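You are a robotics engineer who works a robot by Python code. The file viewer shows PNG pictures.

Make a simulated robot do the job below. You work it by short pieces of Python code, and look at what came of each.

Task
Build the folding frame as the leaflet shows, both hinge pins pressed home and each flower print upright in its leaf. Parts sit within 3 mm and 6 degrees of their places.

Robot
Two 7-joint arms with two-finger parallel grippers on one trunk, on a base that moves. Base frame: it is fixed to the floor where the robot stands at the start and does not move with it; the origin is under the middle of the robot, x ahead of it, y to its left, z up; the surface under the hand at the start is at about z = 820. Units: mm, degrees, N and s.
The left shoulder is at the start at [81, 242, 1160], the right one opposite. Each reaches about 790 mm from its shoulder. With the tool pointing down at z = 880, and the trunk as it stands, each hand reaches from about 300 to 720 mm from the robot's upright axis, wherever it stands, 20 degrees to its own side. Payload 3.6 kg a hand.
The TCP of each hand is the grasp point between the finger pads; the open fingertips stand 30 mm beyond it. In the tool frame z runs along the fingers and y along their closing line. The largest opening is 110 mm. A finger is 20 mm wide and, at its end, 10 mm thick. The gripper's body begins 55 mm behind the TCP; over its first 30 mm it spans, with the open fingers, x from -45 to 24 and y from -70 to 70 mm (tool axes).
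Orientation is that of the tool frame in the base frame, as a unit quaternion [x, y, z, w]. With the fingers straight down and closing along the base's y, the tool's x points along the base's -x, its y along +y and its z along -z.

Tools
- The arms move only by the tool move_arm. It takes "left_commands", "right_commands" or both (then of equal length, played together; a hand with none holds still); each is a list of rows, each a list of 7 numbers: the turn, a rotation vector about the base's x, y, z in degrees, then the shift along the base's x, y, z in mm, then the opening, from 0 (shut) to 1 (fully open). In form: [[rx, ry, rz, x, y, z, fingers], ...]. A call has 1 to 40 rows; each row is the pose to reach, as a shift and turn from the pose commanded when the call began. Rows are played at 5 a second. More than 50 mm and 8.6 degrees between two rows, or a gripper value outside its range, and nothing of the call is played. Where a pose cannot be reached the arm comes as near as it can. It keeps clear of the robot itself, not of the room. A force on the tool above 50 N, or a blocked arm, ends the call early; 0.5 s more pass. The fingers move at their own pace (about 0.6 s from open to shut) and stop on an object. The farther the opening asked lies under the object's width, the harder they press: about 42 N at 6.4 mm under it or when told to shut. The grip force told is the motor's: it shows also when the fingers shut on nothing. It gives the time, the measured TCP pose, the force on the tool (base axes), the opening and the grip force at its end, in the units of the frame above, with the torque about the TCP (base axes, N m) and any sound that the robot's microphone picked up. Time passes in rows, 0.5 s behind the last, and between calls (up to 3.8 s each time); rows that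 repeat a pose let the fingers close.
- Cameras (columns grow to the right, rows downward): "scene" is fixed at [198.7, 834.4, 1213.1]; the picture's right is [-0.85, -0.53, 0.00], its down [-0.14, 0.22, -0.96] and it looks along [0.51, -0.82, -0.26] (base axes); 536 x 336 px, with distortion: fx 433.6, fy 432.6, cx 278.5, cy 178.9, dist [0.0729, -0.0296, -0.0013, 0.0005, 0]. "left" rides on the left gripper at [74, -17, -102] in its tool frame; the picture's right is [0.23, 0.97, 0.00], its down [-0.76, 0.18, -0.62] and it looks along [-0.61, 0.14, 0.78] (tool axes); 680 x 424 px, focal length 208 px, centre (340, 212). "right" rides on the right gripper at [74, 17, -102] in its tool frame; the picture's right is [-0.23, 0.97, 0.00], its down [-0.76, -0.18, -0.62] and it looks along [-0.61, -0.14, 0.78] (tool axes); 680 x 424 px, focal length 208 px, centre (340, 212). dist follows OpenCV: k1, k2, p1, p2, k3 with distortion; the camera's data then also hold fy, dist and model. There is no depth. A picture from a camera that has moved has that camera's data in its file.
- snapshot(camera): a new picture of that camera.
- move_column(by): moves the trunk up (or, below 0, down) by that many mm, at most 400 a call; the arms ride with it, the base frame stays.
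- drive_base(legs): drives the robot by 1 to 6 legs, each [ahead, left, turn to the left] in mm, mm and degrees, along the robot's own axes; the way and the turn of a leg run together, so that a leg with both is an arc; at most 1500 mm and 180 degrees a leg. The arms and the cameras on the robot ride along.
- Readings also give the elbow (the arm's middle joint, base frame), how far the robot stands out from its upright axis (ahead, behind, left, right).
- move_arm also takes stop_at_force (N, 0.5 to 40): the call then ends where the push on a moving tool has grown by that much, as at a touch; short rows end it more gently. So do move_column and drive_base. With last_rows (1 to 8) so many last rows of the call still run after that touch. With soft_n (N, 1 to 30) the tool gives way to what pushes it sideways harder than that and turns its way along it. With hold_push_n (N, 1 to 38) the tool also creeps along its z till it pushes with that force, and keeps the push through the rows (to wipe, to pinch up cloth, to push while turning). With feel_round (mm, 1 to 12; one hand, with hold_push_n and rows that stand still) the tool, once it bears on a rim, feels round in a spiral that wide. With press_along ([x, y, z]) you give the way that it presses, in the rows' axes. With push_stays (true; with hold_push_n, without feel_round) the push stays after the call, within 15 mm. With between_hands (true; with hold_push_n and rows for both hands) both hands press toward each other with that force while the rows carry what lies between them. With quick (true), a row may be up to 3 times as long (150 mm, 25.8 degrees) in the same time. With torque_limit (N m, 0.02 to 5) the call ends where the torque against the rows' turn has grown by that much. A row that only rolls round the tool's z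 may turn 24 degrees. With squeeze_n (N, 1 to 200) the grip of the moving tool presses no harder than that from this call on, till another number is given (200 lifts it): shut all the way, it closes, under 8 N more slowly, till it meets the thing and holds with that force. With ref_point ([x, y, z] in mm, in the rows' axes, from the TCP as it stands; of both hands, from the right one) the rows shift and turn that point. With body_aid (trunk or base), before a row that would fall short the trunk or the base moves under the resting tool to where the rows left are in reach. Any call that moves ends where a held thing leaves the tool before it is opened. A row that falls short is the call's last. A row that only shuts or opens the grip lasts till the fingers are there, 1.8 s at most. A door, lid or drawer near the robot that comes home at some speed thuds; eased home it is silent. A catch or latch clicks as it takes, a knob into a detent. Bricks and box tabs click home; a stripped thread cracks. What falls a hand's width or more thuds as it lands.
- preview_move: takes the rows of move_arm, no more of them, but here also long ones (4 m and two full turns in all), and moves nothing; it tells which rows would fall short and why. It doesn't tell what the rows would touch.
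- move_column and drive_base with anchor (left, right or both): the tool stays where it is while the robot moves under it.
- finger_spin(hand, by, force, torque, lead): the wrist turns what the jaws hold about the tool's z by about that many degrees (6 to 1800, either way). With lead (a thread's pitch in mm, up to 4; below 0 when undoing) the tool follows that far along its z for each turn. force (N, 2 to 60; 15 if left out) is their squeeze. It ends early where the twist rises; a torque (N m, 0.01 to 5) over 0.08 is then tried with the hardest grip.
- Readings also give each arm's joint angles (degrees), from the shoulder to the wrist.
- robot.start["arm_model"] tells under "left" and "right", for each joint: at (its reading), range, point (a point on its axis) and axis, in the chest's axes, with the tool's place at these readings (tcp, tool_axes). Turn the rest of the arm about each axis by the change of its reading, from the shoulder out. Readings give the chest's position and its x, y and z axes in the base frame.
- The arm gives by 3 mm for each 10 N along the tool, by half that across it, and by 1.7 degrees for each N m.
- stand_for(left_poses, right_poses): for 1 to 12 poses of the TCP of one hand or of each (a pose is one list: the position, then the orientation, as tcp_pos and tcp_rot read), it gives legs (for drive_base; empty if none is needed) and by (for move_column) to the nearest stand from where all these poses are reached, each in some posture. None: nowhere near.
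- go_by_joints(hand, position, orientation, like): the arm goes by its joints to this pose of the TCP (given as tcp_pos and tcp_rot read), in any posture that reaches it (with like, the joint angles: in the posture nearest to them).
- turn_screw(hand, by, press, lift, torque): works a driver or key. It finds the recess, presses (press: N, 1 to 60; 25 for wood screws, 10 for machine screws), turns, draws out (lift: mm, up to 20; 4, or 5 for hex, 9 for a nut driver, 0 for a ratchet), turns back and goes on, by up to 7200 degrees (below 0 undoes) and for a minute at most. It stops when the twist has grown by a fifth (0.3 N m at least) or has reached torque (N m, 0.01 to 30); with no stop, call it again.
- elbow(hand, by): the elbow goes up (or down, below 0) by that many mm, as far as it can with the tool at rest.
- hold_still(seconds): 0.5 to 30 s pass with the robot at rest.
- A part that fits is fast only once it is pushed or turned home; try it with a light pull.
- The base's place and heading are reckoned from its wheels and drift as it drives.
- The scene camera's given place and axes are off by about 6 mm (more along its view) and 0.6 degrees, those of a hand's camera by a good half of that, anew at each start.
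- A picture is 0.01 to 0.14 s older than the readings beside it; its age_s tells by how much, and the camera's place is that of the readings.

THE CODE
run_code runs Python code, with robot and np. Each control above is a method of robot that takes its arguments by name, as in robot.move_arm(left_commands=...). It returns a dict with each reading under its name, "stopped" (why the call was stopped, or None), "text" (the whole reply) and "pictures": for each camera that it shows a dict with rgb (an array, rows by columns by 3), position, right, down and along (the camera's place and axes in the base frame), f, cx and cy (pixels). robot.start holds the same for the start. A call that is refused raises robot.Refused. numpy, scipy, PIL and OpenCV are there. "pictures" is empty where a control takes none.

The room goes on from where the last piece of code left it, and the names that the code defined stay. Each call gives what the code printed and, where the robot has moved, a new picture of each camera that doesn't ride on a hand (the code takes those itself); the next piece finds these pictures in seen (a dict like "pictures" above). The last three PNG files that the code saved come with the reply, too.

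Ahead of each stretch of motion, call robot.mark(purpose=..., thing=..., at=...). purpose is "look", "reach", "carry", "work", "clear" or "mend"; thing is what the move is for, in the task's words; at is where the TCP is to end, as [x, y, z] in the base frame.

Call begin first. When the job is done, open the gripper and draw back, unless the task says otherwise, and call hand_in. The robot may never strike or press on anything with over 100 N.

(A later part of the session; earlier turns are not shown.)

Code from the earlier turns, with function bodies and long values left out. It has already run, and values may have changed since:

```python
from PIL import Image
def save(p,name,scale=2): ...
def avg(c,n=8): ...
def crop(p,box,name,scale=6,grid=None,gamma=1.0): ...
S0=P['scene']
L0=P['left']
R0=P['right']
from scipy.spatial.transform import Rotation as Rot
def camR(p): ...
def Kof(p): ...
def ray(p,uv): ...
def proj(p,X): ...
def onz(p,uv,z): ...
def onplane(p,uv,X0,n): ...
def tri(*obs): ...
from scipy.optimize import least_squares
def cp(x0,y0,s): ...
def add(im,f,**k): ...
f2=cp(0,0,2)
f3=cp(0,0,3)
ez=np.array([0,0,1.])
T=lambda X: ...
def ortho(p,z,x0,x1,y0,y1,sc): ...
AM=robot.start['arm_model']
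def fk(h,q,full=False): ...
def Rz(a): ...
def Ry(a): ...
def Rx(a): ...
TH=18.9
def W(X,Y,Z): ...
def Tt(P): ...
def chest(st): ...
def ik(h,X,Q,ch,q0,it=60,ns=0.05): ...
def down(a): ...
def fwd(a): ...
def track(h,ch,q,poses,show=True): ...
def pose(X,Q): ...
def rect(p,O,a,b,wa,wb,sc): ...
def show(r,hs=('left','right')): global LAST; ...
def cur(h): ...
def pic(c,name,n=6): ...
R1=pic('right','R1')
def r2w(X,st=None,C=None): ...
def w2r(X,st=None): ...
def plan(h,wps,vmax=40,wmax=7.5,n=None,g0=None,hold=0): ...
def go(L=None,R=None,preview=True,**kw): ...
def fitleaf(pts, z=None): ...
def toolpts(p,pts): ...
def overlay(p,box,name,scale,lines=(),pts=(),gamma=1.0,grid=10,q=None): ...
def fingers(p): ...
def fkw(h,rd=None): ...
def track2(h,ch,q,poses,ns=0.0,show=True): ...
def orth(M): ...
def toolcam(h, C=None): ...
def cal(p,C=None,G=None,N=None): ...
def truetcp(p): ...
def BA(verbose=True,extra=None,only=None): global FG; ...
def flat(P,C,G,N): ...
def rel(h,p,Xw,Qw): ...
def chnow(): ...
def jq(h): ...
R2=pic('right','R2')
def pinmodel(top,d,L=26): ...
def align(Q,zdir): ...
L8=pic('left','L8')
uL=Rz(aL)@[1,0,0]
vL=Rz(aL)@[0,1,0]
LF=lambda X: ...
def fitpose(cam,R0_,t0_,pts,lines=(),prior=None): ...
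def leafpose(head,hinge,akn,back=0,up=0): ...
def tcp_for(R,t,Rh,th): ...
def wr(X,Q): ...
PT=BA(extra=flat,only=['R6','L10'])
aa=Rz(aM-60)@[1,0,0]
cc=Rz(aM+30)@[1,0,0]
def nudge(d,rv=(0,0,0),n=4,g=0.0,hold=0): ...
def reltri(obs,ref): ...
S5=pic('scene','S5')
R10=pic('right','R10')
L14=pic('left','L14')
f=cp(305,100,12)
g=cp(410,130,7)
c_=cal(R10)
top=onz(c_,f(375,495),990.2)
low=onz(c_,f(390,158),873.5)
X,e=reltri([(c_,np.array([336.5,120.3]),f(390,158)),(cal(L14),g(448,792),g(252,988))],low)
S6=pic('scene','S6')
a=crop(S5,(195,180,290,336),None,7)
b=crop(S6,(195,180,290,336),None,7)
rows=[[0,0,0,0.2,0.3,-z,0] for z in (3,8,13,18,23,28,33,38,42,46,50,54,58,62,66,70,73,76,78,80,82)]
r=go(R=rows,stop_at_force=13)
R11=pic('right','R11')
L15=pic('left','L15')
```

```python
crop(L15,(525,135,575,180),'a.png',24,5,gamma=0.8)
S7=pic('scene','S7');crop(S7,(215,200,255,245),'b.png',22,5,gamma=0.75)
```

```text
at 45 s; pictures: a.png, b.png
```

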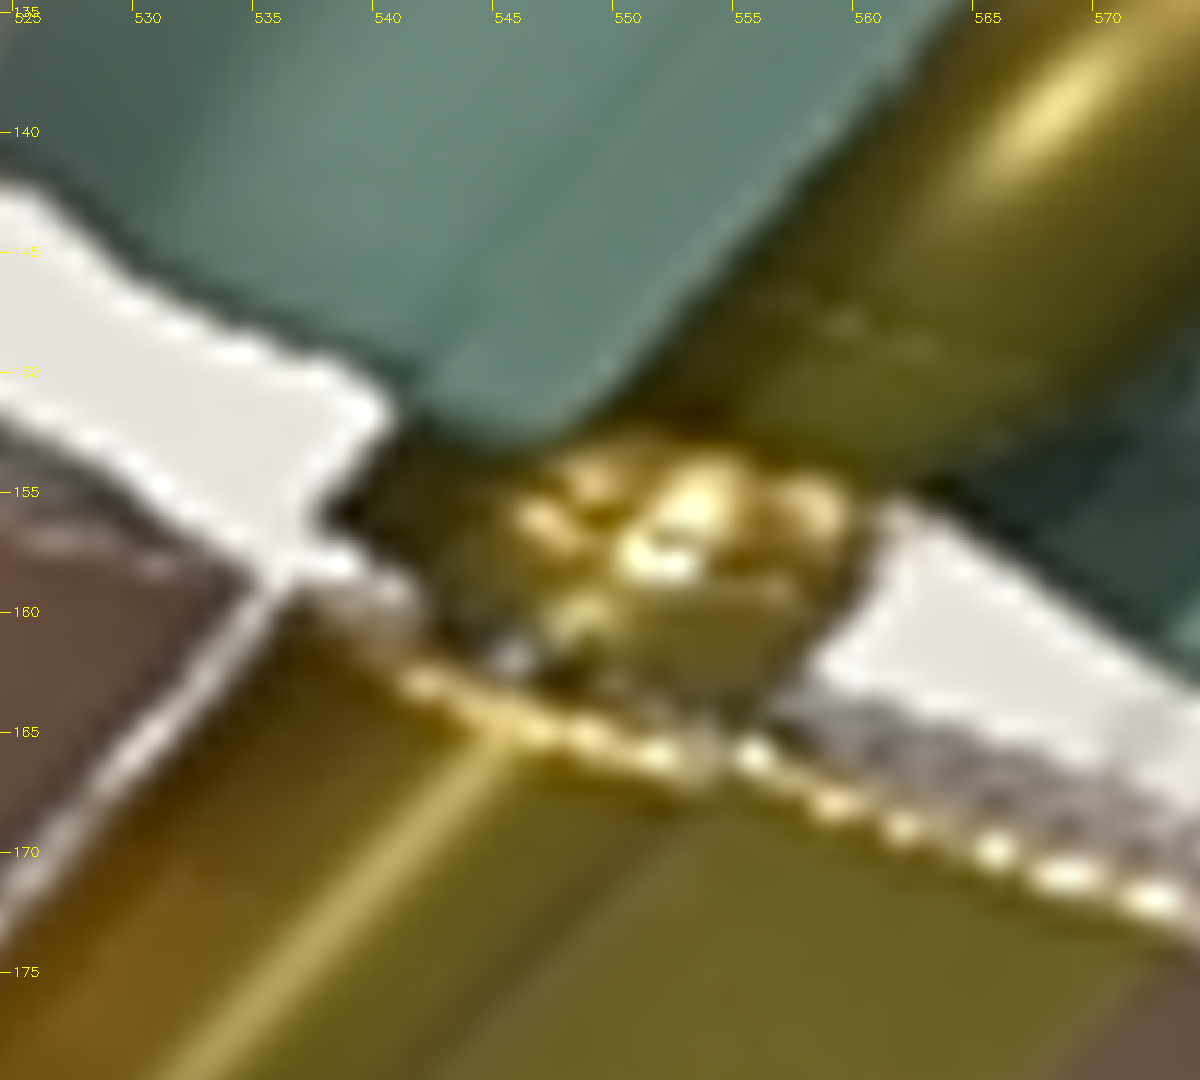

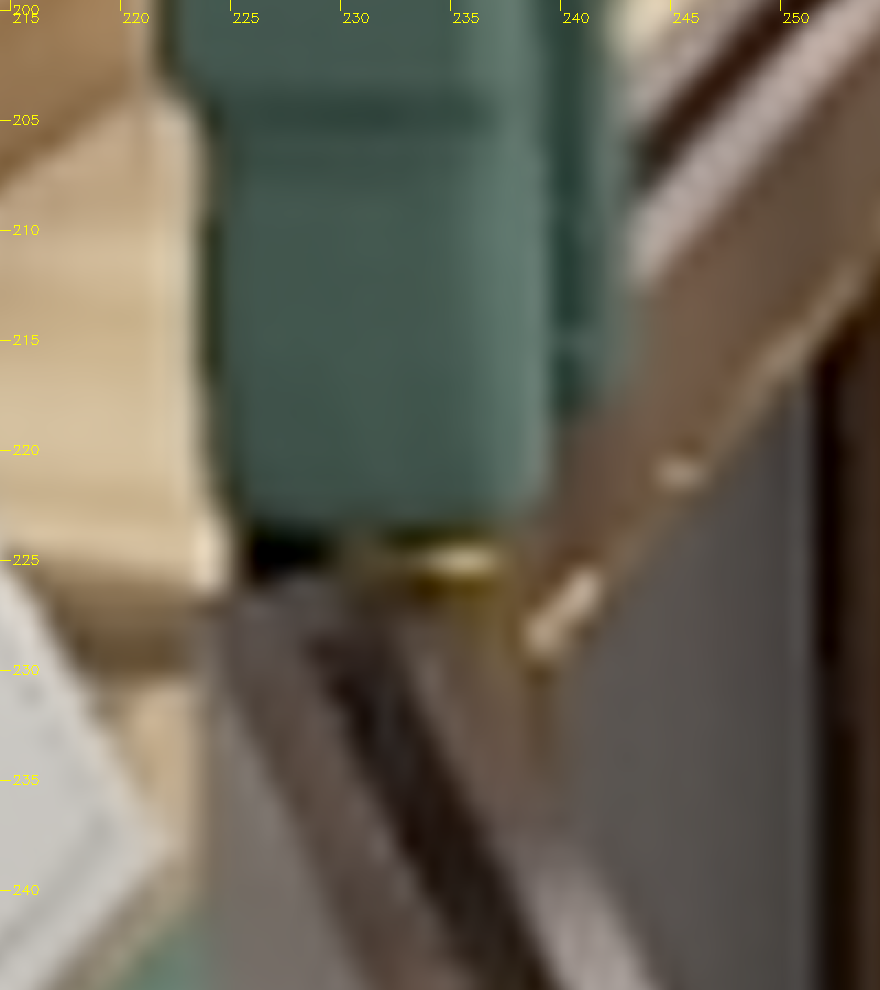

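```python
robot.mark(purpose='work',thing='hinge pin',at=list(cur('right')[0]-ez*1.5))
rows=[[0,0,0,0,0,-z,0] for z in (1,2,3,4,5)]
r=go(R=rows,preview=False,stop_at_force=13);print(r['left_force'],r['left_tcp_pos'])
L16=pic('left','L16');crop(L16,(525,135,575,180),'a.png',24,5,gamma=0.8)
```

```text
t 46.0 stopped None base [158.2, -66.9, 62.5]
right [545.5, 397.6, 1024.1] [-0.198, 0.98, 0.002, -0.004] F [-0.5, -2.3, 14.2] T [-0.25, -0.06, 0.01] w 11.3 g 41.7 q [114.0, 20.1, -104.8, 69.5, -105.7, 103.2, -125.6]
  | right joints allow a turn about the tool's z of: [320.0, -40.0]
[0.6, -0.3, -1.5] [438.7, 462.5, 936.2]
at 46 s; pictures: scene, a.png
```

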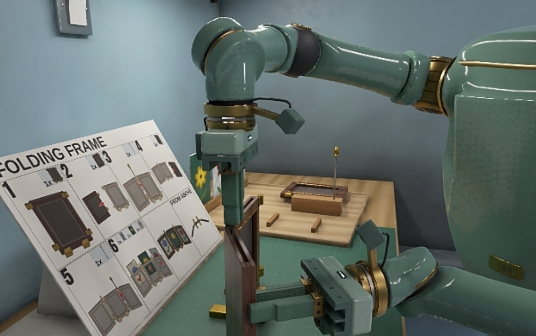

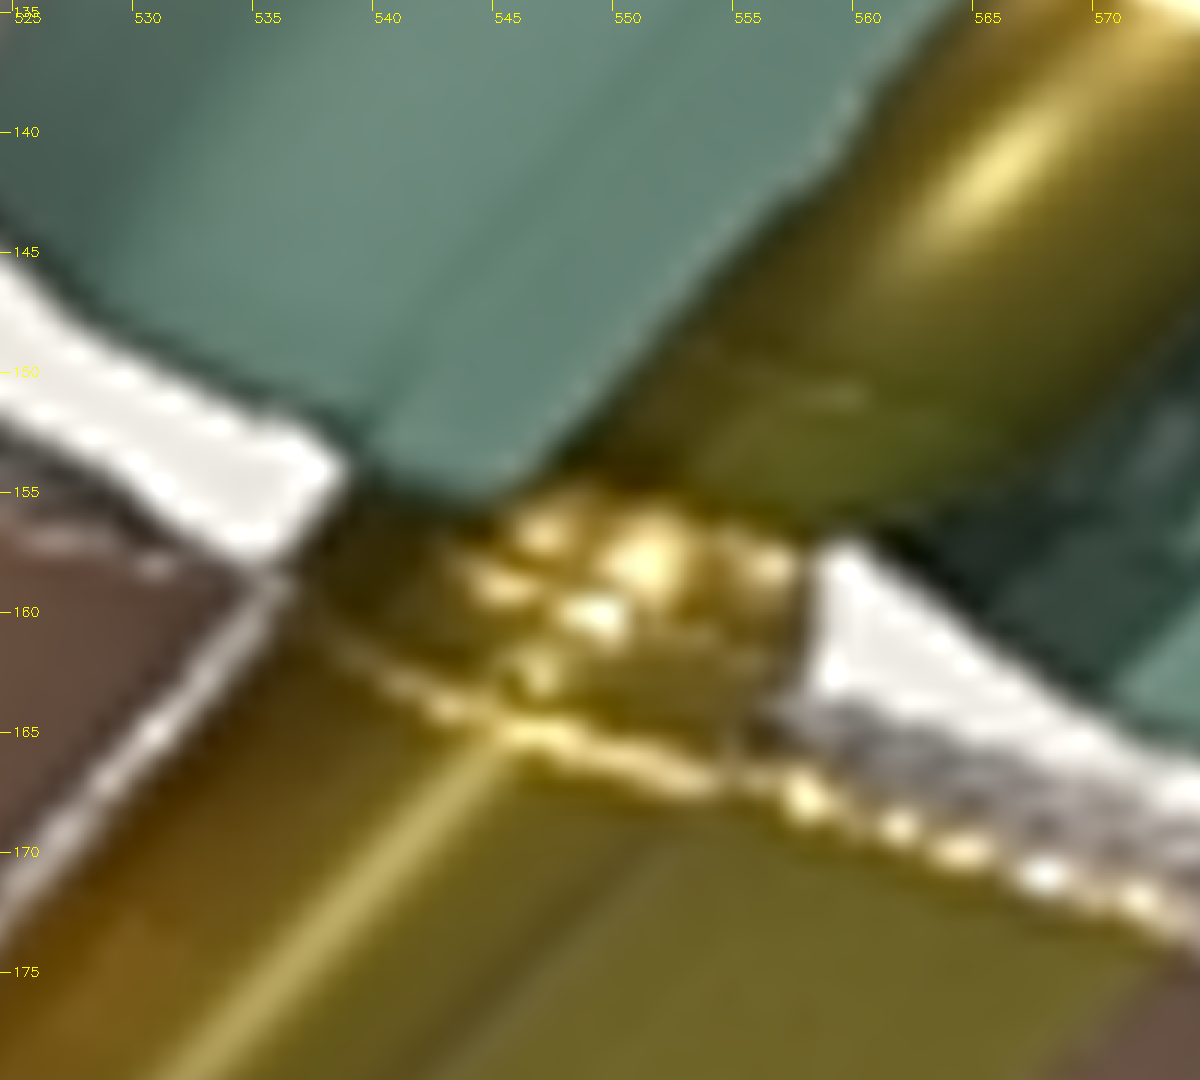

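```python
rows=[[0,0,0,0,0,z,0] for z in (3,6,8,8.8,8.8,8.8)]
r=go(R=rows,preview=False);print(r['left_force'],r['left_tcp_pos'])
L17=pic('left','L17');crop(L17,(525,135,575,180),'a.png',24,5,gamma=0.8)
```

```text
t 47.3 stopped None base [158.2, -66.9, 62.5]
right [546.2, 396.6, 1024.2] [-0.198, 0.98, 0.003, -0.007] F [0.1, -1.7, -3.4] T [0.01, 0.02, -0.04] w 11.3 g 42.6 q [114.1, 20.3, -104.7, 69.7, -105.6, 103.1, -125.6]
  | right joints allow a turn about the tool's z of: [320.0, -40.0]
[-0.7, 0.4, 0.2] [438.9, 463.2, 934.6]
at 47 s; pictures: scene, a.png
```

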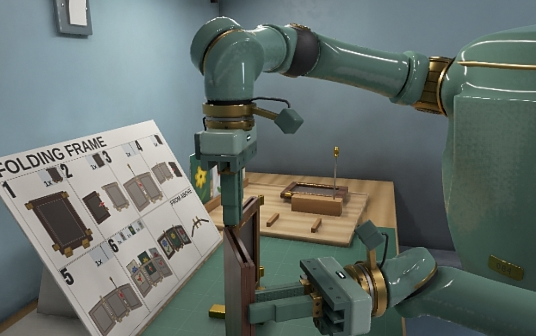

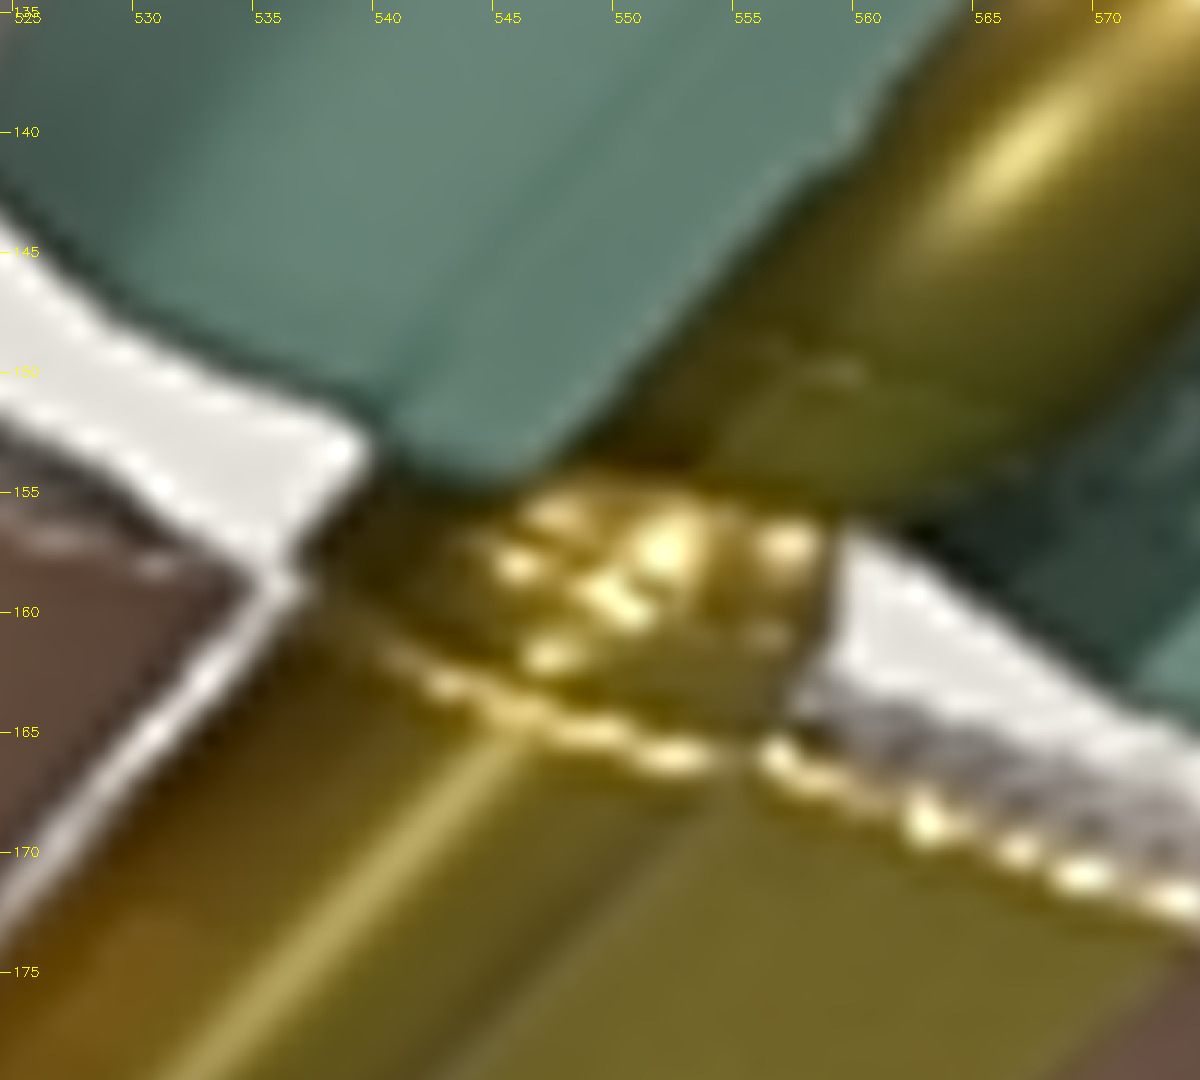

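```python
Xr,Qr=cur('right');Xl,Ql=cur('left')
BE=np.array([158.2,-66.9,0]);HE=62.5
def relE(x,y,z): return BE+Rz(HE)@np.array([x,y,0.])+[0,0,z]
k1=w2r(PT['k1']);print(Rz(-HE)@(k1-BE))
HRr=w2r(PT['kTR'])
for a in (202,170,140):
    print(a)
    q=track2('right',chnow(),jq('right'),[(Xr+[0,0,70],Qr),(k1+[0,0,85],down(a)),(k1+[0,0,20],down(a)),(k1+[0,0,90],down(a)),(HRr+[0,0,218],down(202)),(HRr+[0,0,35],down(202))])
C=chest((130,-240,-35,0))
Rg=(PT['Rnm']+PT['Rfm'])/2+uL*30+vL*8.5;Rg[2]=875
pre=relE(570,90,1110)
q=track2('left',chnow(),jq('left'),[(Xl-cc*70,Ql),(Xl-cc*90+[0,0,90],Rz(15)@Rz(49)@Ry(-60)@down(0)),(pre,down(HE+30))])
q=track2('left',C,q,[(Rg+[0,0,70],down(14)),(Rg,down(14))])
```

```text
[ 161.15 -460.93  994.84]
202
right [ 645.  198. 1094.] q [ 121.   18. -105.   65. -103.  111. -132.] err 0.0 0.0 worst 0.0 elbow [ 610.  -90. 1266.]
right [ 563. -337. 1080.] q [  95.  134.  -60.  141. -114.  130. -172.] err 0.0 4.4 worst 4.4 elbow [ 378. -545. 1191.]
right [ 563. -337. 1015.] q [  97.  136.  -77.  144. -119.  117. -170.] err 4.1 0.9 worst 4.1 elbow [ 366. -547. 1175.]
right [ 563. -337. 1085.] q [  89.  136.  -57.  140. -109.  124. -172.] err 0.0 2.4 worst 2.4 elbow [ 368. -543. 1214.]
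right [ 646.   59. 1208.] q [ 120.   39.  -76.   86. -146.  161. -158.] err 0.0 0.0 worst 7.9 elbow [ 647. -195. 1259.]
right [ 646.   59. 1025.] q [  86.   44.  -61.  103. -153.  144. -141.] err 0.0 0.0 worst 0.0 elbow [ 662. -212. 1115.]
170
right [ 645.  198. 1094.] q [ 121.   18. -105.   65. -103.  111. -132.] err 0.0 0.0 worst 0.0 elbow [ 610.  -90. 1266.]
right [ 563. -337. 1080.] q [ 115.  128.  -69.  141. -142.  162. -164.] err 0.0 0.0 worst 0.9 elbow [ 414. -540. 1127.]
right [ 563. -337. 1015.] q [ 124.  134.  -88.  144. -148.  153. -160.] err 3.1 0.9 worst 3.1 elbow [ 391. -535. 1082.]
right [ 563. -337. 1085.] q [ 114.  127.  -67.  140. -142.  163. -164.] err 0.0 0.0 worst 0.0 elbow [ 415. -540. 1131.]
right [ 646.   59. 1208.] q [ 126.   40.  -84.   86. -131.  149. -149.] err 0.0 0.0 worst 0.2 elbow [ 642. -204. 1276.]
right [ 646.   59. 1025.] q [  96.   47.  -75.  103. -136.  129. -129.] err 0.0 0.0 worst 0.0 elbow [ 666. -223. 1152.]
140
right [ 645.  198. 1094.] q [ 121.   18. -105.   65. -103.  111. -132.] err 0.0 0.0 worst 0.0 elbow [ 610.  -90. 1266.]
right [ 563. -337. 1080.] q [ 115.  128.  -69.  141. -142.  163. -134.] err 0.0 0.0 worst 0.8 elbow [ 414. -540. 1126.]
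right [ 563. -337. 1015.] q [ 124.  134.  -88.  144. -148.  153. -130.] err 3.1 0.9 worst 3.1 elbow [ 392. -535. 1081.]
right [ 563. -337. 1085.] q [ 114.  127.  -67.  140. -142.  164. -135.] err 0.0 0.0 worst 0.0 elbow [ 415. -540. 1130.]
right [ 646.   59. 1208.] q [ 127.   40.  -85.   86. -129.  147. -148.] err 0.0 0.0 worst 0.1 elbow [ 641. -205. 1279.]
right [ 646.   59. 1025.] q [  97.   47.  -77.  103. -134.  127. -128.] err 0.0 0.0 worst 0.0 elbow [ 666. -224. 1157.]
left [505. 261. 935.] q [ 55.  23. -85. 109. -18. -84. -67.] err 0.0 0.0 worst 0.0 elbow [107. 333. 953.]
left [ 488.  251. 1025.] q [  49.    1.  -52.  119.   32. -134.  -85.] err 0.0 0.0 worst 0.0 elbow [185. 246. 929.]
left [ 479.  344. 1110.] q [  94.  -23.   54.   93.   -9. -164. -102.] err 280.7 39.5 worst 280.7 elbow [ 304.  248. 1149.]
left [ 650. -508.  945.] q [  63.  -23.   18.   73.   36. -164.  -79.] err 96.2 10.6 worst 152.6 elbow [ 473. -324. 1006.]
left [ 650. -508.  875.] q [  55.  -20.   -1.   67.   47. -150.  -79.] err 0.0 0.0 worst 47.1 elbow [ 459. -309.  976.]
at 47 s; pictures: none, as the robot has not moved
```

```python
X,e=tri((cal(R0),f2(578,187)),(cal(R1),f2(578,108)),(cal(L0),f2(377,76)),(cal(R2),f2(297,120)));print('bracket',Tt(X),e)
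X,e=tri((cal(R0),f2(436,394)),(cal(R1),f2(408,276)),(cal(R2),f2(387,470)),(cal(S0),f3(1181,545)));print('table corner',Tt(X),e)
for Y in (-700,-740,-780):
    print(Y,'rail',Tt(onplane(cal(S0),f3(1300,745),W(0,Y,0),W(0,1,0))),Tt(onplane(cal(R2),f2(200,285),W(0,Y,0),W(0,1,0))),Tt(onplane(cal(R2),f2(200,255),W(0,Y,0),W(0,1,0))),'corner',Tt(onplane(cal(S0),f3(664,300),W(0,Y,0),W(0,1,0))))
crop(R2,(0,0,200,180),'a.png',6,20)
```

```text
bracket [ 325.36 -408.63  597.67] [array([ 7.9, -1.9]), array([ 11.3, -39.2]), array([-63.1, -10. ]), array([46.4,  3.3])]
table corner [ 403.01 -722.83  820.23] [array([-0.4, -0.2]), array([-0.2,  0.2]), array([-0. , -0.7]), array([-0.5, -0.2])]
-700 rail [ 260.12 -700.    603.99] [  38.07 -700.    581.16] [ -21.51 -700.    502.8 ] corner [ 993.94 -700.   1077.61]
-740 rail [ 254.65 -740.    586.99] [ -17.5  -740.    524.76] [ -82.71 -740.    439.  ] corner [1009.01 -740.   1073.86]
-780 rail [ 249.18 -780.    569.98] [ -73.06 -780.    468.36] [-143.91 -780.    375.19] corner [1024.08 -780.   1070.11]
at 47 s; pictures: a.png
```

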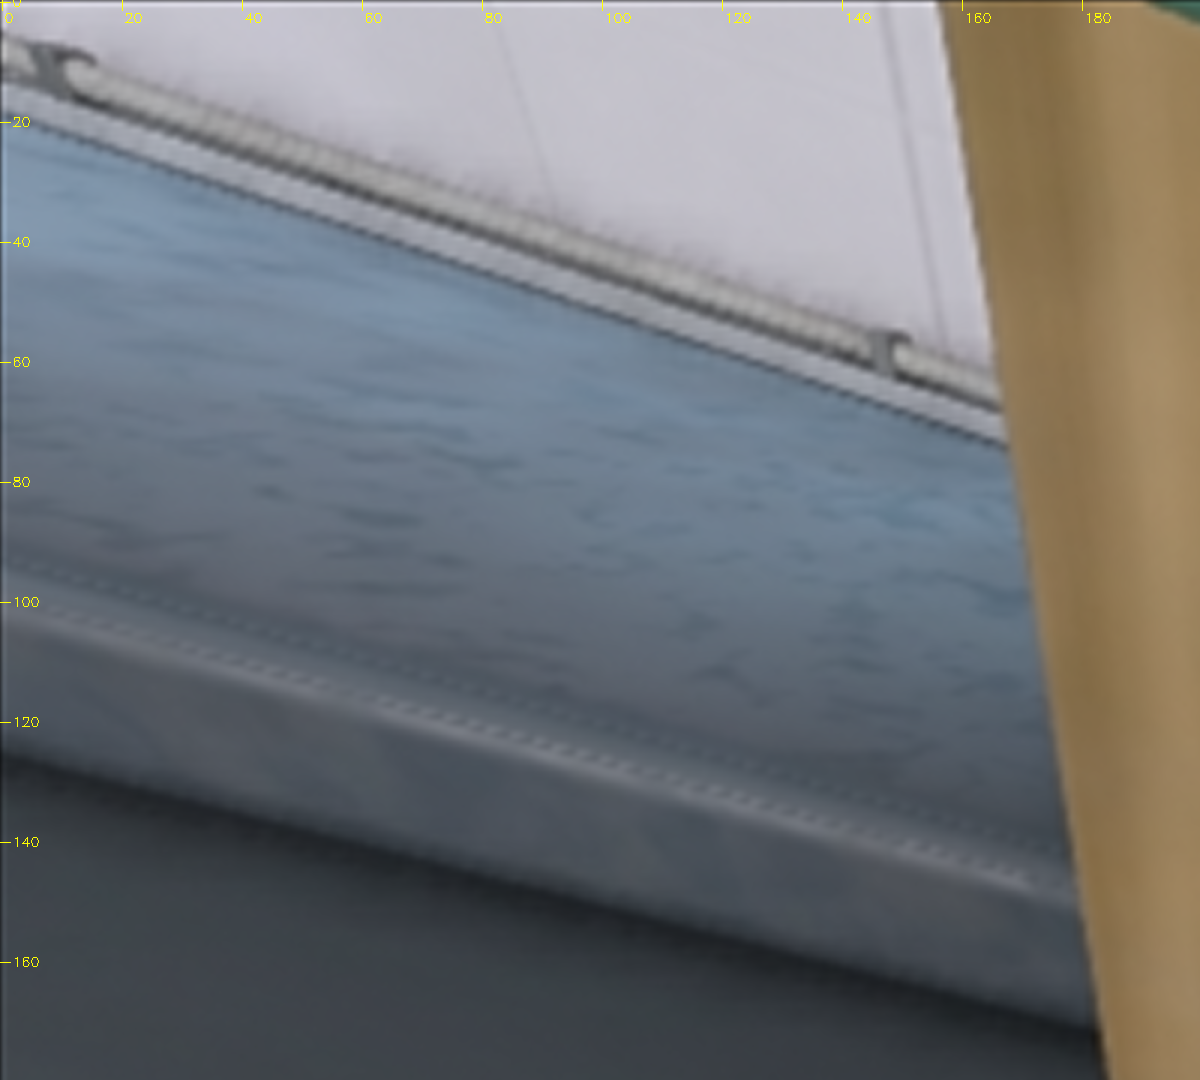

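```python
def lineYZ(obs):
    A=[];b=[]
    for p,uv in obs:
        o,d=ray(cal(p),uv);o=Tt(o);d=Tt(d);n=np.array([d[2],-d[1]]);n/=np.linalg.norm(n);A.append(n);b.append(n@o[1:])
    x=np.linalg.lstsq(np.array(A),np.array(b),rcond=None)[0];return x,(np.array(A)@x-b).round(0)
f6=cp(0,0,6)
print('pipe',lineYZ([(R0,f2(578,187)),(R1,f2(578,108)),(L0,f2(377,76)),(R2,f6(885,352))]))
print('wall foot',lineYZ([(R0,f2(500,90)),(R1,f2(530,80)),(L0,f2(345,55)),(R2,f6(600,316))]))
print('ledge front',lineYZ([(S0,f3(1300,788)),(R2,f6(600,760)),(R0,f2(370,160))]))
print('ledge back',lineYZ([(S0,f3(1300,748)),(R2,f6(600,912)),(R0,f2(335,165))]))
o1,d1=ray(cal(S0),f3(664,300));o2,d2=ray(cal(L8),f2(1000,160))
t=np.linalg.solve(np.array([d1[:2],-d2[:2]]).T,(o2-o1)[:2]);print('room corner',Tt(o1+d1*t[0]))
```

```text
pipe (array([-584.41,   23.31]), array([ 1.,  0.,  0., -2.]))
wall foot (array([-625.14,   34.34]), array([ 21., -18.,  -4.,   1.]))
ledge front (array([-673.54,  563.88]), array([ -1.,  13., -12.]))
ledge back (array([-723.78,  590.48]), array([ 0., -2.,  2.]))
room corner [1008.25 -737.99 1074.05]
at 47 s; pictures: none, as the robot has not moved
```

```python
def relS(st,x,y,z): return W(st[0],st[1],0)+Rz(TH+st[2])@np.array([x,y,0.])+[0,0,z]
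def iksols(h,X,Q,ch,n=40,seed=0):
    rs=np.random.RandomState(seed);rg=np.array(AM[h]['range']);out=[]
    for k in range(n):
        q,e1,e2,el=ik(h,X,Q,ch,rg[:,0]+(rg[:,1]-rg[:,0])*rs.uniform(.15,.85,7),it=60,ns=0.0)
        if e1<0.5 and e2<0.2: out.append((q,el))
    return out
def ik_elbow(h,X,Q,ch,q0,elz=None,ely=None):
    def res(q):
        x,R,ax,pt=fk(h,q,True);x=ch[0]+ch[1]@x;R=ch[1]@R;el=Tt(ch[0]+ch[1]@pt[3])
        return np.concatenate([x-X,200*Rot.from_matrix(R@Q.T).as_rotvec(),[0.02*(el[2]-elz)]])
    rg=np.array(AM[h]['range']);s=least_squares(res,np.clip(q0,rg[:,0]+1,rg[:,1]-1),bounds=(rg[:,0],rg[:,1]))
    x,R,ax,pt=fk(h,s.x,True);return s.x,np.linalg.norm(s.fun[:6]),Tt(ch[0]+ch[1]@pt[3])
Cs=(135,-215,-32,0);C=chest(Cs)
Rg=(PT['Rnm']+PT['Rfm'])/2+uL*20+vL*8.5;Rg[2]=875
for elz in (1150,1180,1210):
    q,e,el=ik_elbow('left',Rg+[0,0,70],down(14),C,[96,10,-89,60,120,-108,-71],elz);print(q.round(0),e,el.round(0))
    track2('left',C,q,[(Rg,down(14))])
k1w=PT['k1']
for a in (90,120):
  q=track2('right',chnow(),jq('right'),[(Xr+[0,0,70],Qr),(relE(450,60,1130),down(HE+a))])
  q=track2('right',C,q,[(k1w+[0,0,85],down(TH-32+a)),(k1w+[0,0,20],down(TH-32+a)),(k1w+[0,0,80],down(TH-32+a)),(relS(Cs,380,-120,1208),down(TH-32+a+10))])
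  q=track2('right',chnow(),q,[(HRr+[0,0,218],down(202)),(HRr+[0,0,35],down(202))])
```

```text
[  98.    5.  -92.   60.  123. -105.  -65.] 7.395284480862691e-13 [ 596. -221. 1150.]
left [ 640. -507.  875.] q [ 91.   3. -94.  56. 115. -98. -70.] err 0.0 0.0 worst 0.0 elbow [ 588. -226. 1110.]
[ 105.    4. -105.   60.  131.  -96.  -70.] 2.818665814421164e-13 [ 593. -225. 1180.]
left [ 640. -507.  875.] q [  97.    2. -107.   56.  124.  -89.  -74.] err 0.0 0.0 worst 0.0 elbow [ 588. -232. 1138.]
[ 112.    1. -119.   60.  141.  -86.  -76.] 6.405196119664184e-12 [ 583. -233. 1210.]
left [ 640. -507.  875.] q [ 104.   -1. -121.   56.  135.  -79.  -79.] err 0.0 0.0 worst 0.0 elbow [ 581. -242. 1167.]
right [ 645.  198. 1094.] q [ 121.   18. -105.   65. -103.  111. -132.] err 0.0 0.0 worst 0.0 elbow [ 610.  -90. 1266.]
right [ 413.  239. 1130.] q [ 124.    0.  -91.   78. -105.  115.  -50.] err 0.0 0.0 worst 0.0 elbow [ 541.  -18. 1287.]
right [ 559. -343. 1080.] q [ 118.   -9.  -91.   75. -107.  111.  -42.] err 0.0 0.0 worst 0.0 elbow [ 360. -552. 1256.]
right [ 559. -343. 1015.] q [ 111.   -8.  -94.   79. -111.  104.  -37.] err 0.0 0.0 worst 0.0 elbow [ 368. -559. 1217.]
right [ 559. -343. 1075.] q [ 118.   -9.  -91.   76. -107.  110.  -42.] err 0.0 0.0 worst 0.0 elbow [ 361. -553. 1253.]
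right [ 394. -518. 1208.] q [136.  33. -87. 108. -98. 127. -66.] err 0.0 0.0 worst 0.0 elbow [ 186. -706. 1324.]
right [ 646.   59. 1208.] q [ 140.   39. -106.   86. -105.  128. -139.] err 0.0 0.0 worst 0.0 elbow [ 620. -220. 1323.]
right [ 646.   59. 1025.] q [ 118.   47. -104.  103. -111.  104. -118.] err 0.0 0.0 worst 0.0 elbow [ 659. -230. 1227.]
right [ 645.  198. 1094.] q [ 121.   18. -105.   65. -103.  111. -132.] err 0.0 0.0 worst 0.0 elbow [ 610.  -90. 1266.]
right [ 413.  239. 1130.] q [ 125.    0.  -93.   78. -102.  114.  -80.] err 0.0 0.0 worst 0.0 elbow [ 539.  -20. 1292.]
right [ 559. -343. 1080.] q [ 120.   -9.  -93.   75. -105.  109.  -72.] err 0.0 0.0 worst 0.0 elbow [ 358. -551. 1262.]
right [ 559. -343. 1015.] q [ 112.   -8.  -96.   79. -108.  103.  -66.] err 0.0 0.0 worst 0.0 elbow [ 367. -558. 1223.]
right [ 559. -343. 1075.] q [ 119.   -9.  -93.   76. -105.  108.  -71.] err 0.0 0.0 worst 0.0 elbow [ 359. -551. 1259.]
right [ 394. -518. 1208.] q [137.  33. -89. 108. -97. 125. -96.] err 0.0 0.0 worst 0.0 elbow [ 183. -704. 1329.]
right [ 646.   59. 1208.] q [ 140.   39. -106.   86. -106.  128. -139.] err 0.0 0.0 worst 0.0 elbow [ 620. -220. 1323.]
right [ 646.   59. 1025.] q [ 118.   47. -104.  103. -111.  105. -118.] err 0.0 0.0 worst 0.0 elbow [ 659. -230. 1227.]
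at 47 s; pictures: none, as the robot has not moved
```

```python
Cs=(135,-210,-32,0);C=chest(Cs)
hdR=14.3-(TH+Cs[2])
wl=[(Xl-cc*55,Ql),(relE(545,20,1060),fwd(HE-5)),(relE(570,60,1130),Rz(HE+15)@Ry(-50)@down(0)),(relE(575,25,1100),down(HE+hdR))]
q=track2('left',chnow(),jq('left'),wl)
q=track2('left',C,q,[(Rg+[0,0,70],down(14)),(Rg,down(14))])
wr_=[(Xr+[0,0,70],Qr),(relE(470,-110,1170),down(HE+130))]
q=track2('right',chnow(),jq('right'),wr_)
x,R,ax,pt=fk('right',q,True);print('at C elbow',Tt(C[0]+C[1]@pt[3]),'hand',Tt(C[0]+C[1]@x))
Ds=(130,-100,15,0);D=chest(Ds)
q=track2('right',D,q,[(k1w+[0,0,85],down(150)),(k1w+[0,0,20],down(150)),(k1w+[0,0,80],down(150)),(PT['kTR']+[0,0,218],down(170)),(PT['kTR']+[0,0,35],down(170))])
```

```text
left [518. 268. 935.] q [ 56.  22. -85. 106. -18. -82. -67.] err 0.0 0.0 worst 0.0 elbow [115. 334. 957.]
left [ 509.  276. 1060.] q [  60.   18.  -70.  118.    1. -100.  -80.] err 0.0 0.0 worst 0.0 elbow [147. 332. 973.]
left [ 499.  322. 1130.] q [  62.  -20.  -25.  102.   37. -156.  -88.] err 0.0 0.0 worst 0.0 elbow [ 277.  199. 1002.]
left [ 527.  300. 1100.] q [  90.  -23.   48.   95.   -7. -164.  -96.] err 345.7 48.6 worst 345.7 elbow [ 303.  245. 1129.]
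left [ 640. -507.  945.] q [  66.  -23.    1.   59.   52. -159.  -68.] err 53.4 5.3 worst 180.6 elbow [ 484. -286. 1024.]
left [ 640. -507.  875.] q [  62.  -20.  -14.   54.   52. -139.  -76.] err 0.0 0.0 worst 10.1 elbow [ 482. -273. 1002.]
right [ 645.  198. 1094.] q [ 121.   18. -105.   65. -103.  111. -132.] err 0.0 0.0 worst 0.0 elbow [ 610.  -90. 1266.]
right [ 544.  130. 1170.] q [ 132.   27.  -98.   92. -101.  119. -105.] err 0.0 0.0 worst 0.0 elbow [ 611. -148. 1315.]
at C elbow [ 223.84 -686.76 1314.01] hand [ 476.09 -552.4  1169.23]
right [ 559. -343. 1080.] q [ 139.   80. -109.  129. -116.  126. -110.] err 0.0 0.0 worst 0.0 elbow [ 417. -586. 1206.]
right [ 559. -343. 1015.] q [ 131.   82. -113.  133. -119.  114. -103.] err 0.0 0.0 worst 0.0 elbow [ 412. -591. 1186.]
right [ 559. -343. 1075.] q [ 139.   80. -109.  130. -117.  125. -110.] err 0.0 0.0 worst 0.0 elbow [ 416. -587. 1204.]
right [ 646.   53. 1208.] q [ 133.   -5. -105.   46.  -99.  127. -131.] err 0.0 0.0 worst 0.0 elbow [ 508. -191. 1324.]
right [ 646.   53. 1025.] q [ 114.    3. -102.   69. -105.  103. -104.] err 0.0 0.0 worst 0.0 elbow [ 563. -224. 1231.]
at 47 s; pictures: none, as the robot has not moved
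```

```python
Cs=(128,-114,-56,0);C=chest(Cs);hdR=14.3-(TH+Cs[2])
rg_=Rz(-(TH+Cs[2]))@(Rg-W(Cs[0],Cs[1],0));print(rg_)
pre=relE(rg_[0]-25,rg_[1],1095);Qpre=down(HE+hdR)
qT,e,el=ik_elbow('left',pre,Qpre,chnow(),[110,30,-89,80,130,-115,-71],1240);print(qT.round(0),e,el.round(0))
track2('left',C,qT,[(Rg+[0,0,70],down(14)),(Rg,down(14))])
wl=[(Xl-cc*55,Ql),(Xl-cc*75-aa*50+[0,0,70],Ql)]
q1=track2('left',chnow(),jq('left'),wl)
ch=chnow()
for k in np.linspace(0,1,9):
    x,R,ax,pt=fk('left',q1+(qT-q1)*k,True);print(Tt(ch[0]+ch[1]@(x+R[:,2]*30)).round(0),(ch[1]@R[:,2]).round(2),Tt(ch[0]+ch[1]@pt[3]).round(0))
print('cartesian way with a raised elbow')
q2,e,el=ik_elbow('left',*wl[-1],chnow(),q1,1110);print(q2.round(0),el)
q=track2('left',chnow(),q2,[(pre,Qpre)])
```

```text
[612.23 205.21 875.  ]
[ 116.   30.  -95.   71.  144. -121.  -46.] 4.126669480717467e-12 [ 129.  399. 1240.]
left [ 640. -507.  945.] q [  99.   28.  -93.   67.  123. -104.  -57.] err 0.0 0.0 worst 0.0 elbow [ 635. -218. 1153.]
left [ 640. -507.  875.] q [ 91.  26. -93.  63. 116. -96. -62.] err 0.0 0.0 worst 0.0 elbow [ 629. -222. 1116.]
left [518. 268. 935.] q [ 56.  22. -85. 106. -18. -82. -67.] err 0.0 0.0 worst 0.0 elbow [115. 334. 957.]
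left [ 475.  301. 1005.] q [ 60.  33. -79. 122.  -7. -84. -73.] err 0.0 0.0 worst 0.0 elbow [ 76. 372. 989.]
[ 501.  317. 1004.] [ 0.65  0.76 -0.01] [ 76. 372. 989.]
[511. 362. 968.] [ 0.55  0.81 -0.22] [  91.  384. 1015.]
[506. 405. 942.] [ 0.41  0.81 -0.42] [ 105.  394. 1044.]
[491. 440. 930.] [ 0.24  0.77 -0.59] [ 116.  401. 1075.]
[470. 464. 931.] [ 0.09  0.68 -0.73] [ 124.  406. 1107.]
[449. 475. 946.] [-0.02  0.54 -0.84] [ 130.  409. 1140.]
[431. 473. 973.] [-0.08  0.37 -0.92] [ 132.  408. 1173.]
[ 418.  460. 1013.] [-0.07  0.18 -0.98] [ 132.  405. 1207.]
[ 412.  439. 1065.] [-0. -0. -1.] [ 129.  399. 1240.]
cartesian way with a raised elbow
[  92.   30. -114.  122.    8. -101.  -40.] [ 129.77  404.84 1110.  ]
left [ 412.  439. 1095.] q [ 113.   30.  -90.   71.  143. -125.  -43.] err 0.0 0.0 worst 0.0 elbow [ 131.  401. 1228.]
at 47 s; pictures: none, as the robot has not moved
```

```python
robot.mark(purpose='clear',thing='left leaf and hinge pin',at=list(wl[-1][0]))
Lr=plan('left',[(Xl-cc*25,Ql,None),(Xl-cc*55+[0,0,8],Ql,None),(wl[1][0],Ql,42)],vmax=22,g0=34/110)
Rr=plan('right',[(Xr+[0,0,40],Qr,None),(Xr+[0,0,75],Qr,None),(relE(470,-110,1170),down(HE+130),None)],g0=36/110,n=len(Lr)+2)
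Lr=[[0,0,0,0,0,0,34/110]]*3+Lr
Rr=[[0,0,0,0,0,-1.3,0],[0,0,0,0,0,-1.3,36/110],[0,0,0,0,0,-1.3,36/110]]+Rr
r=go(L=Lr,R=Rr)
R12=pic('right','R12');L18=pic('left','L18');S8=pic('scene','S8')
save(R12,'a.png');save(L18,'b.png');crop(S8,(195,180,290,336),'c.png',8,10,gamma=0.8)
```

```text
t 51.3 stopped None base [158.2, -66.9, 62.5]
left [352.7, 438.0, 1004.8] [0.645, 0.294, 0.642, -0.293] F [0.7, 0.0, 0.5] T [0.02, 0.01, -0.02] w 42.4 g 0.0 q [60.3, 33.0, -79.2, 122.0, -7.1, -83.7, -73.1]
right [473.0, 300.1, 1171.2] [-0.109, 0.994, -0.001, 0.004] F [0.4, -0.3, 0.0] T [0.04, 0.01, 0.01] w 36.3 g 0.1 q [133.4, 26.5, -98.7, 92.1, -100.2, 118.4, -105.4]
  | left joints allow a turn about the tool's z of: [170.0, -200.0]
  | right joints allow a turn about the tool's z of: [300.0, -60.0]
at 51 s; pictures: scene, a.png, b.png, c.png
```

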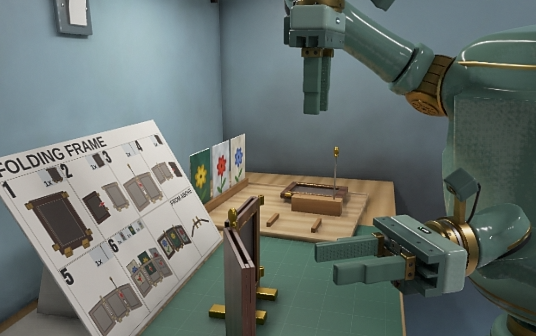

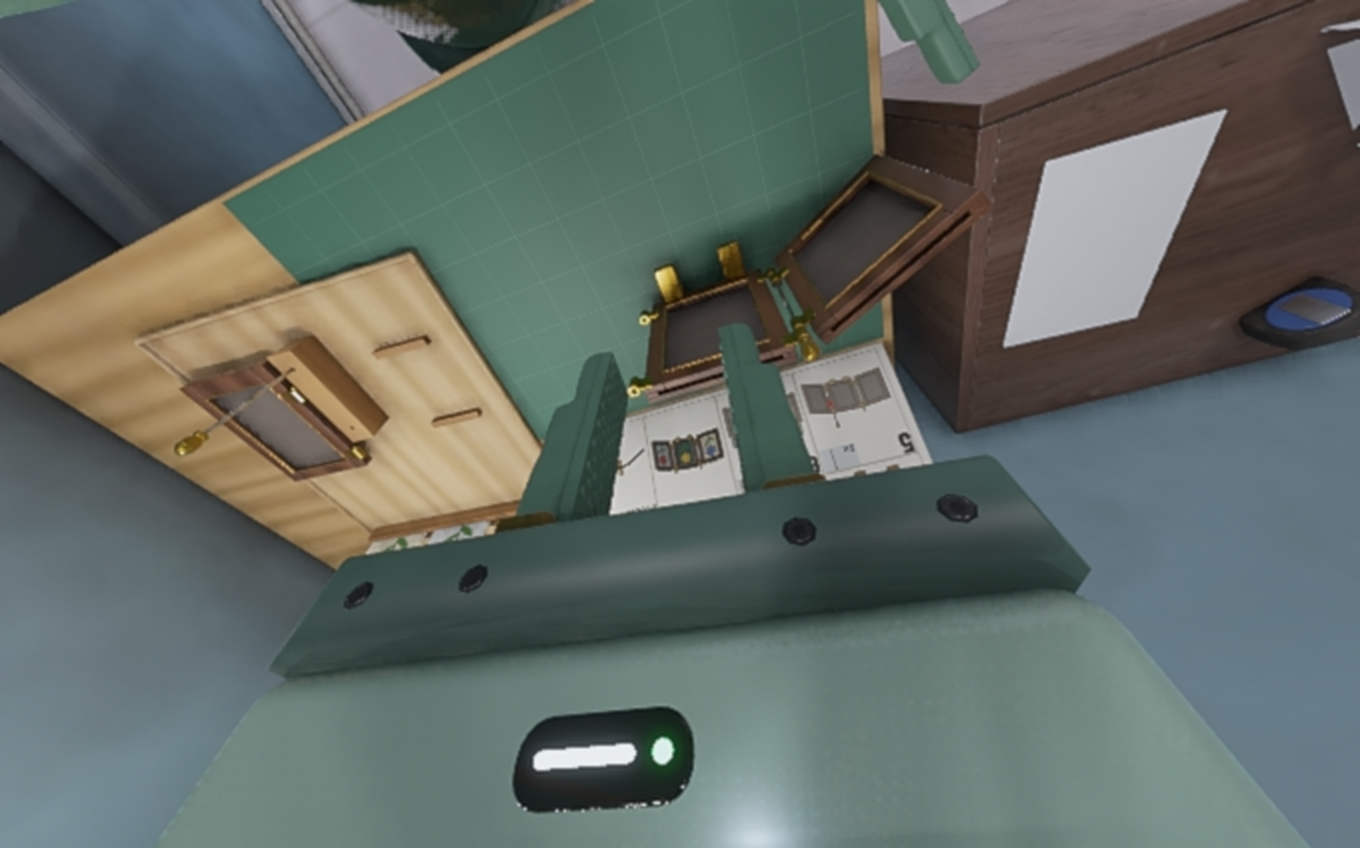

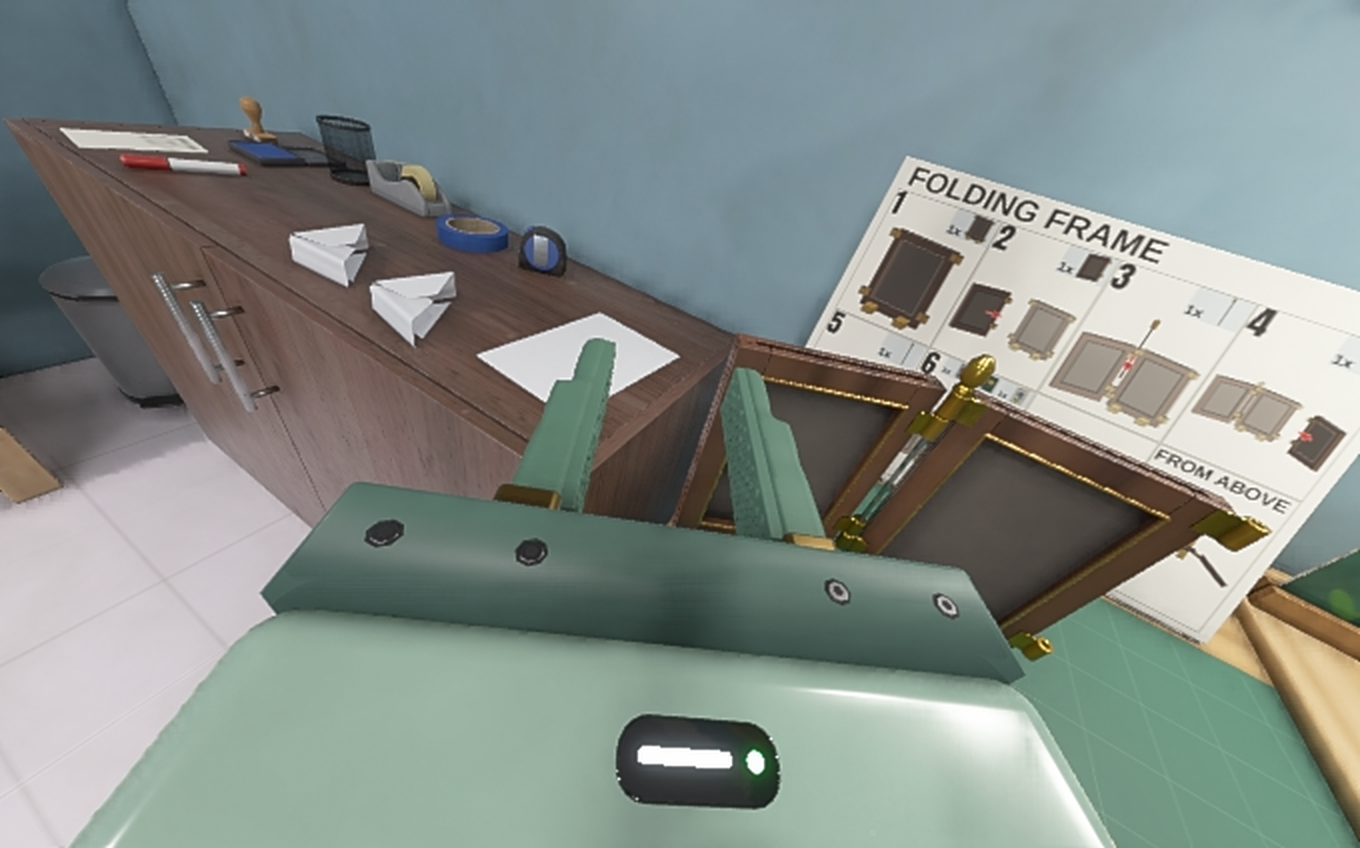

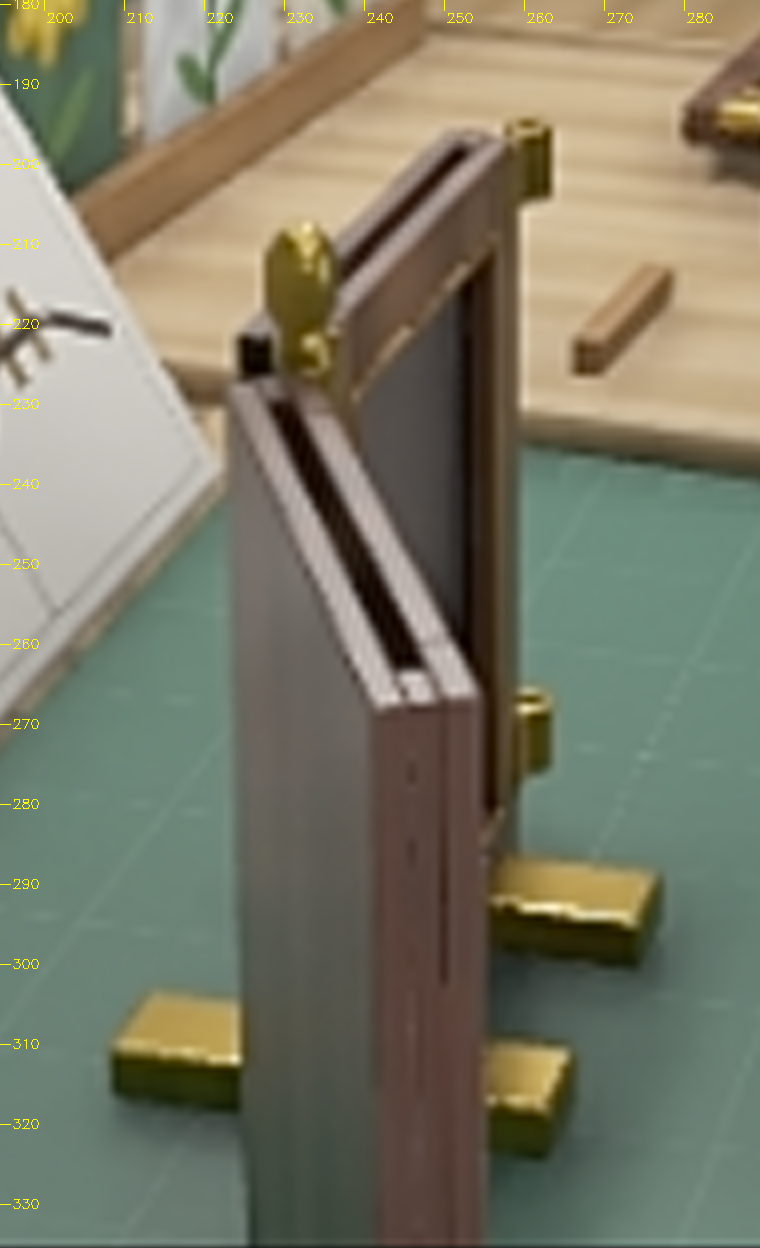

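```python
crop(R12,(305,70,505,205),'a.png',8,10,gamma=0.8)
crop(L18,(355,155,645,340),'b.png',5.5,10,gamma=0.8)
```

```text
at 51 s; pictures: a.png, b.png
```

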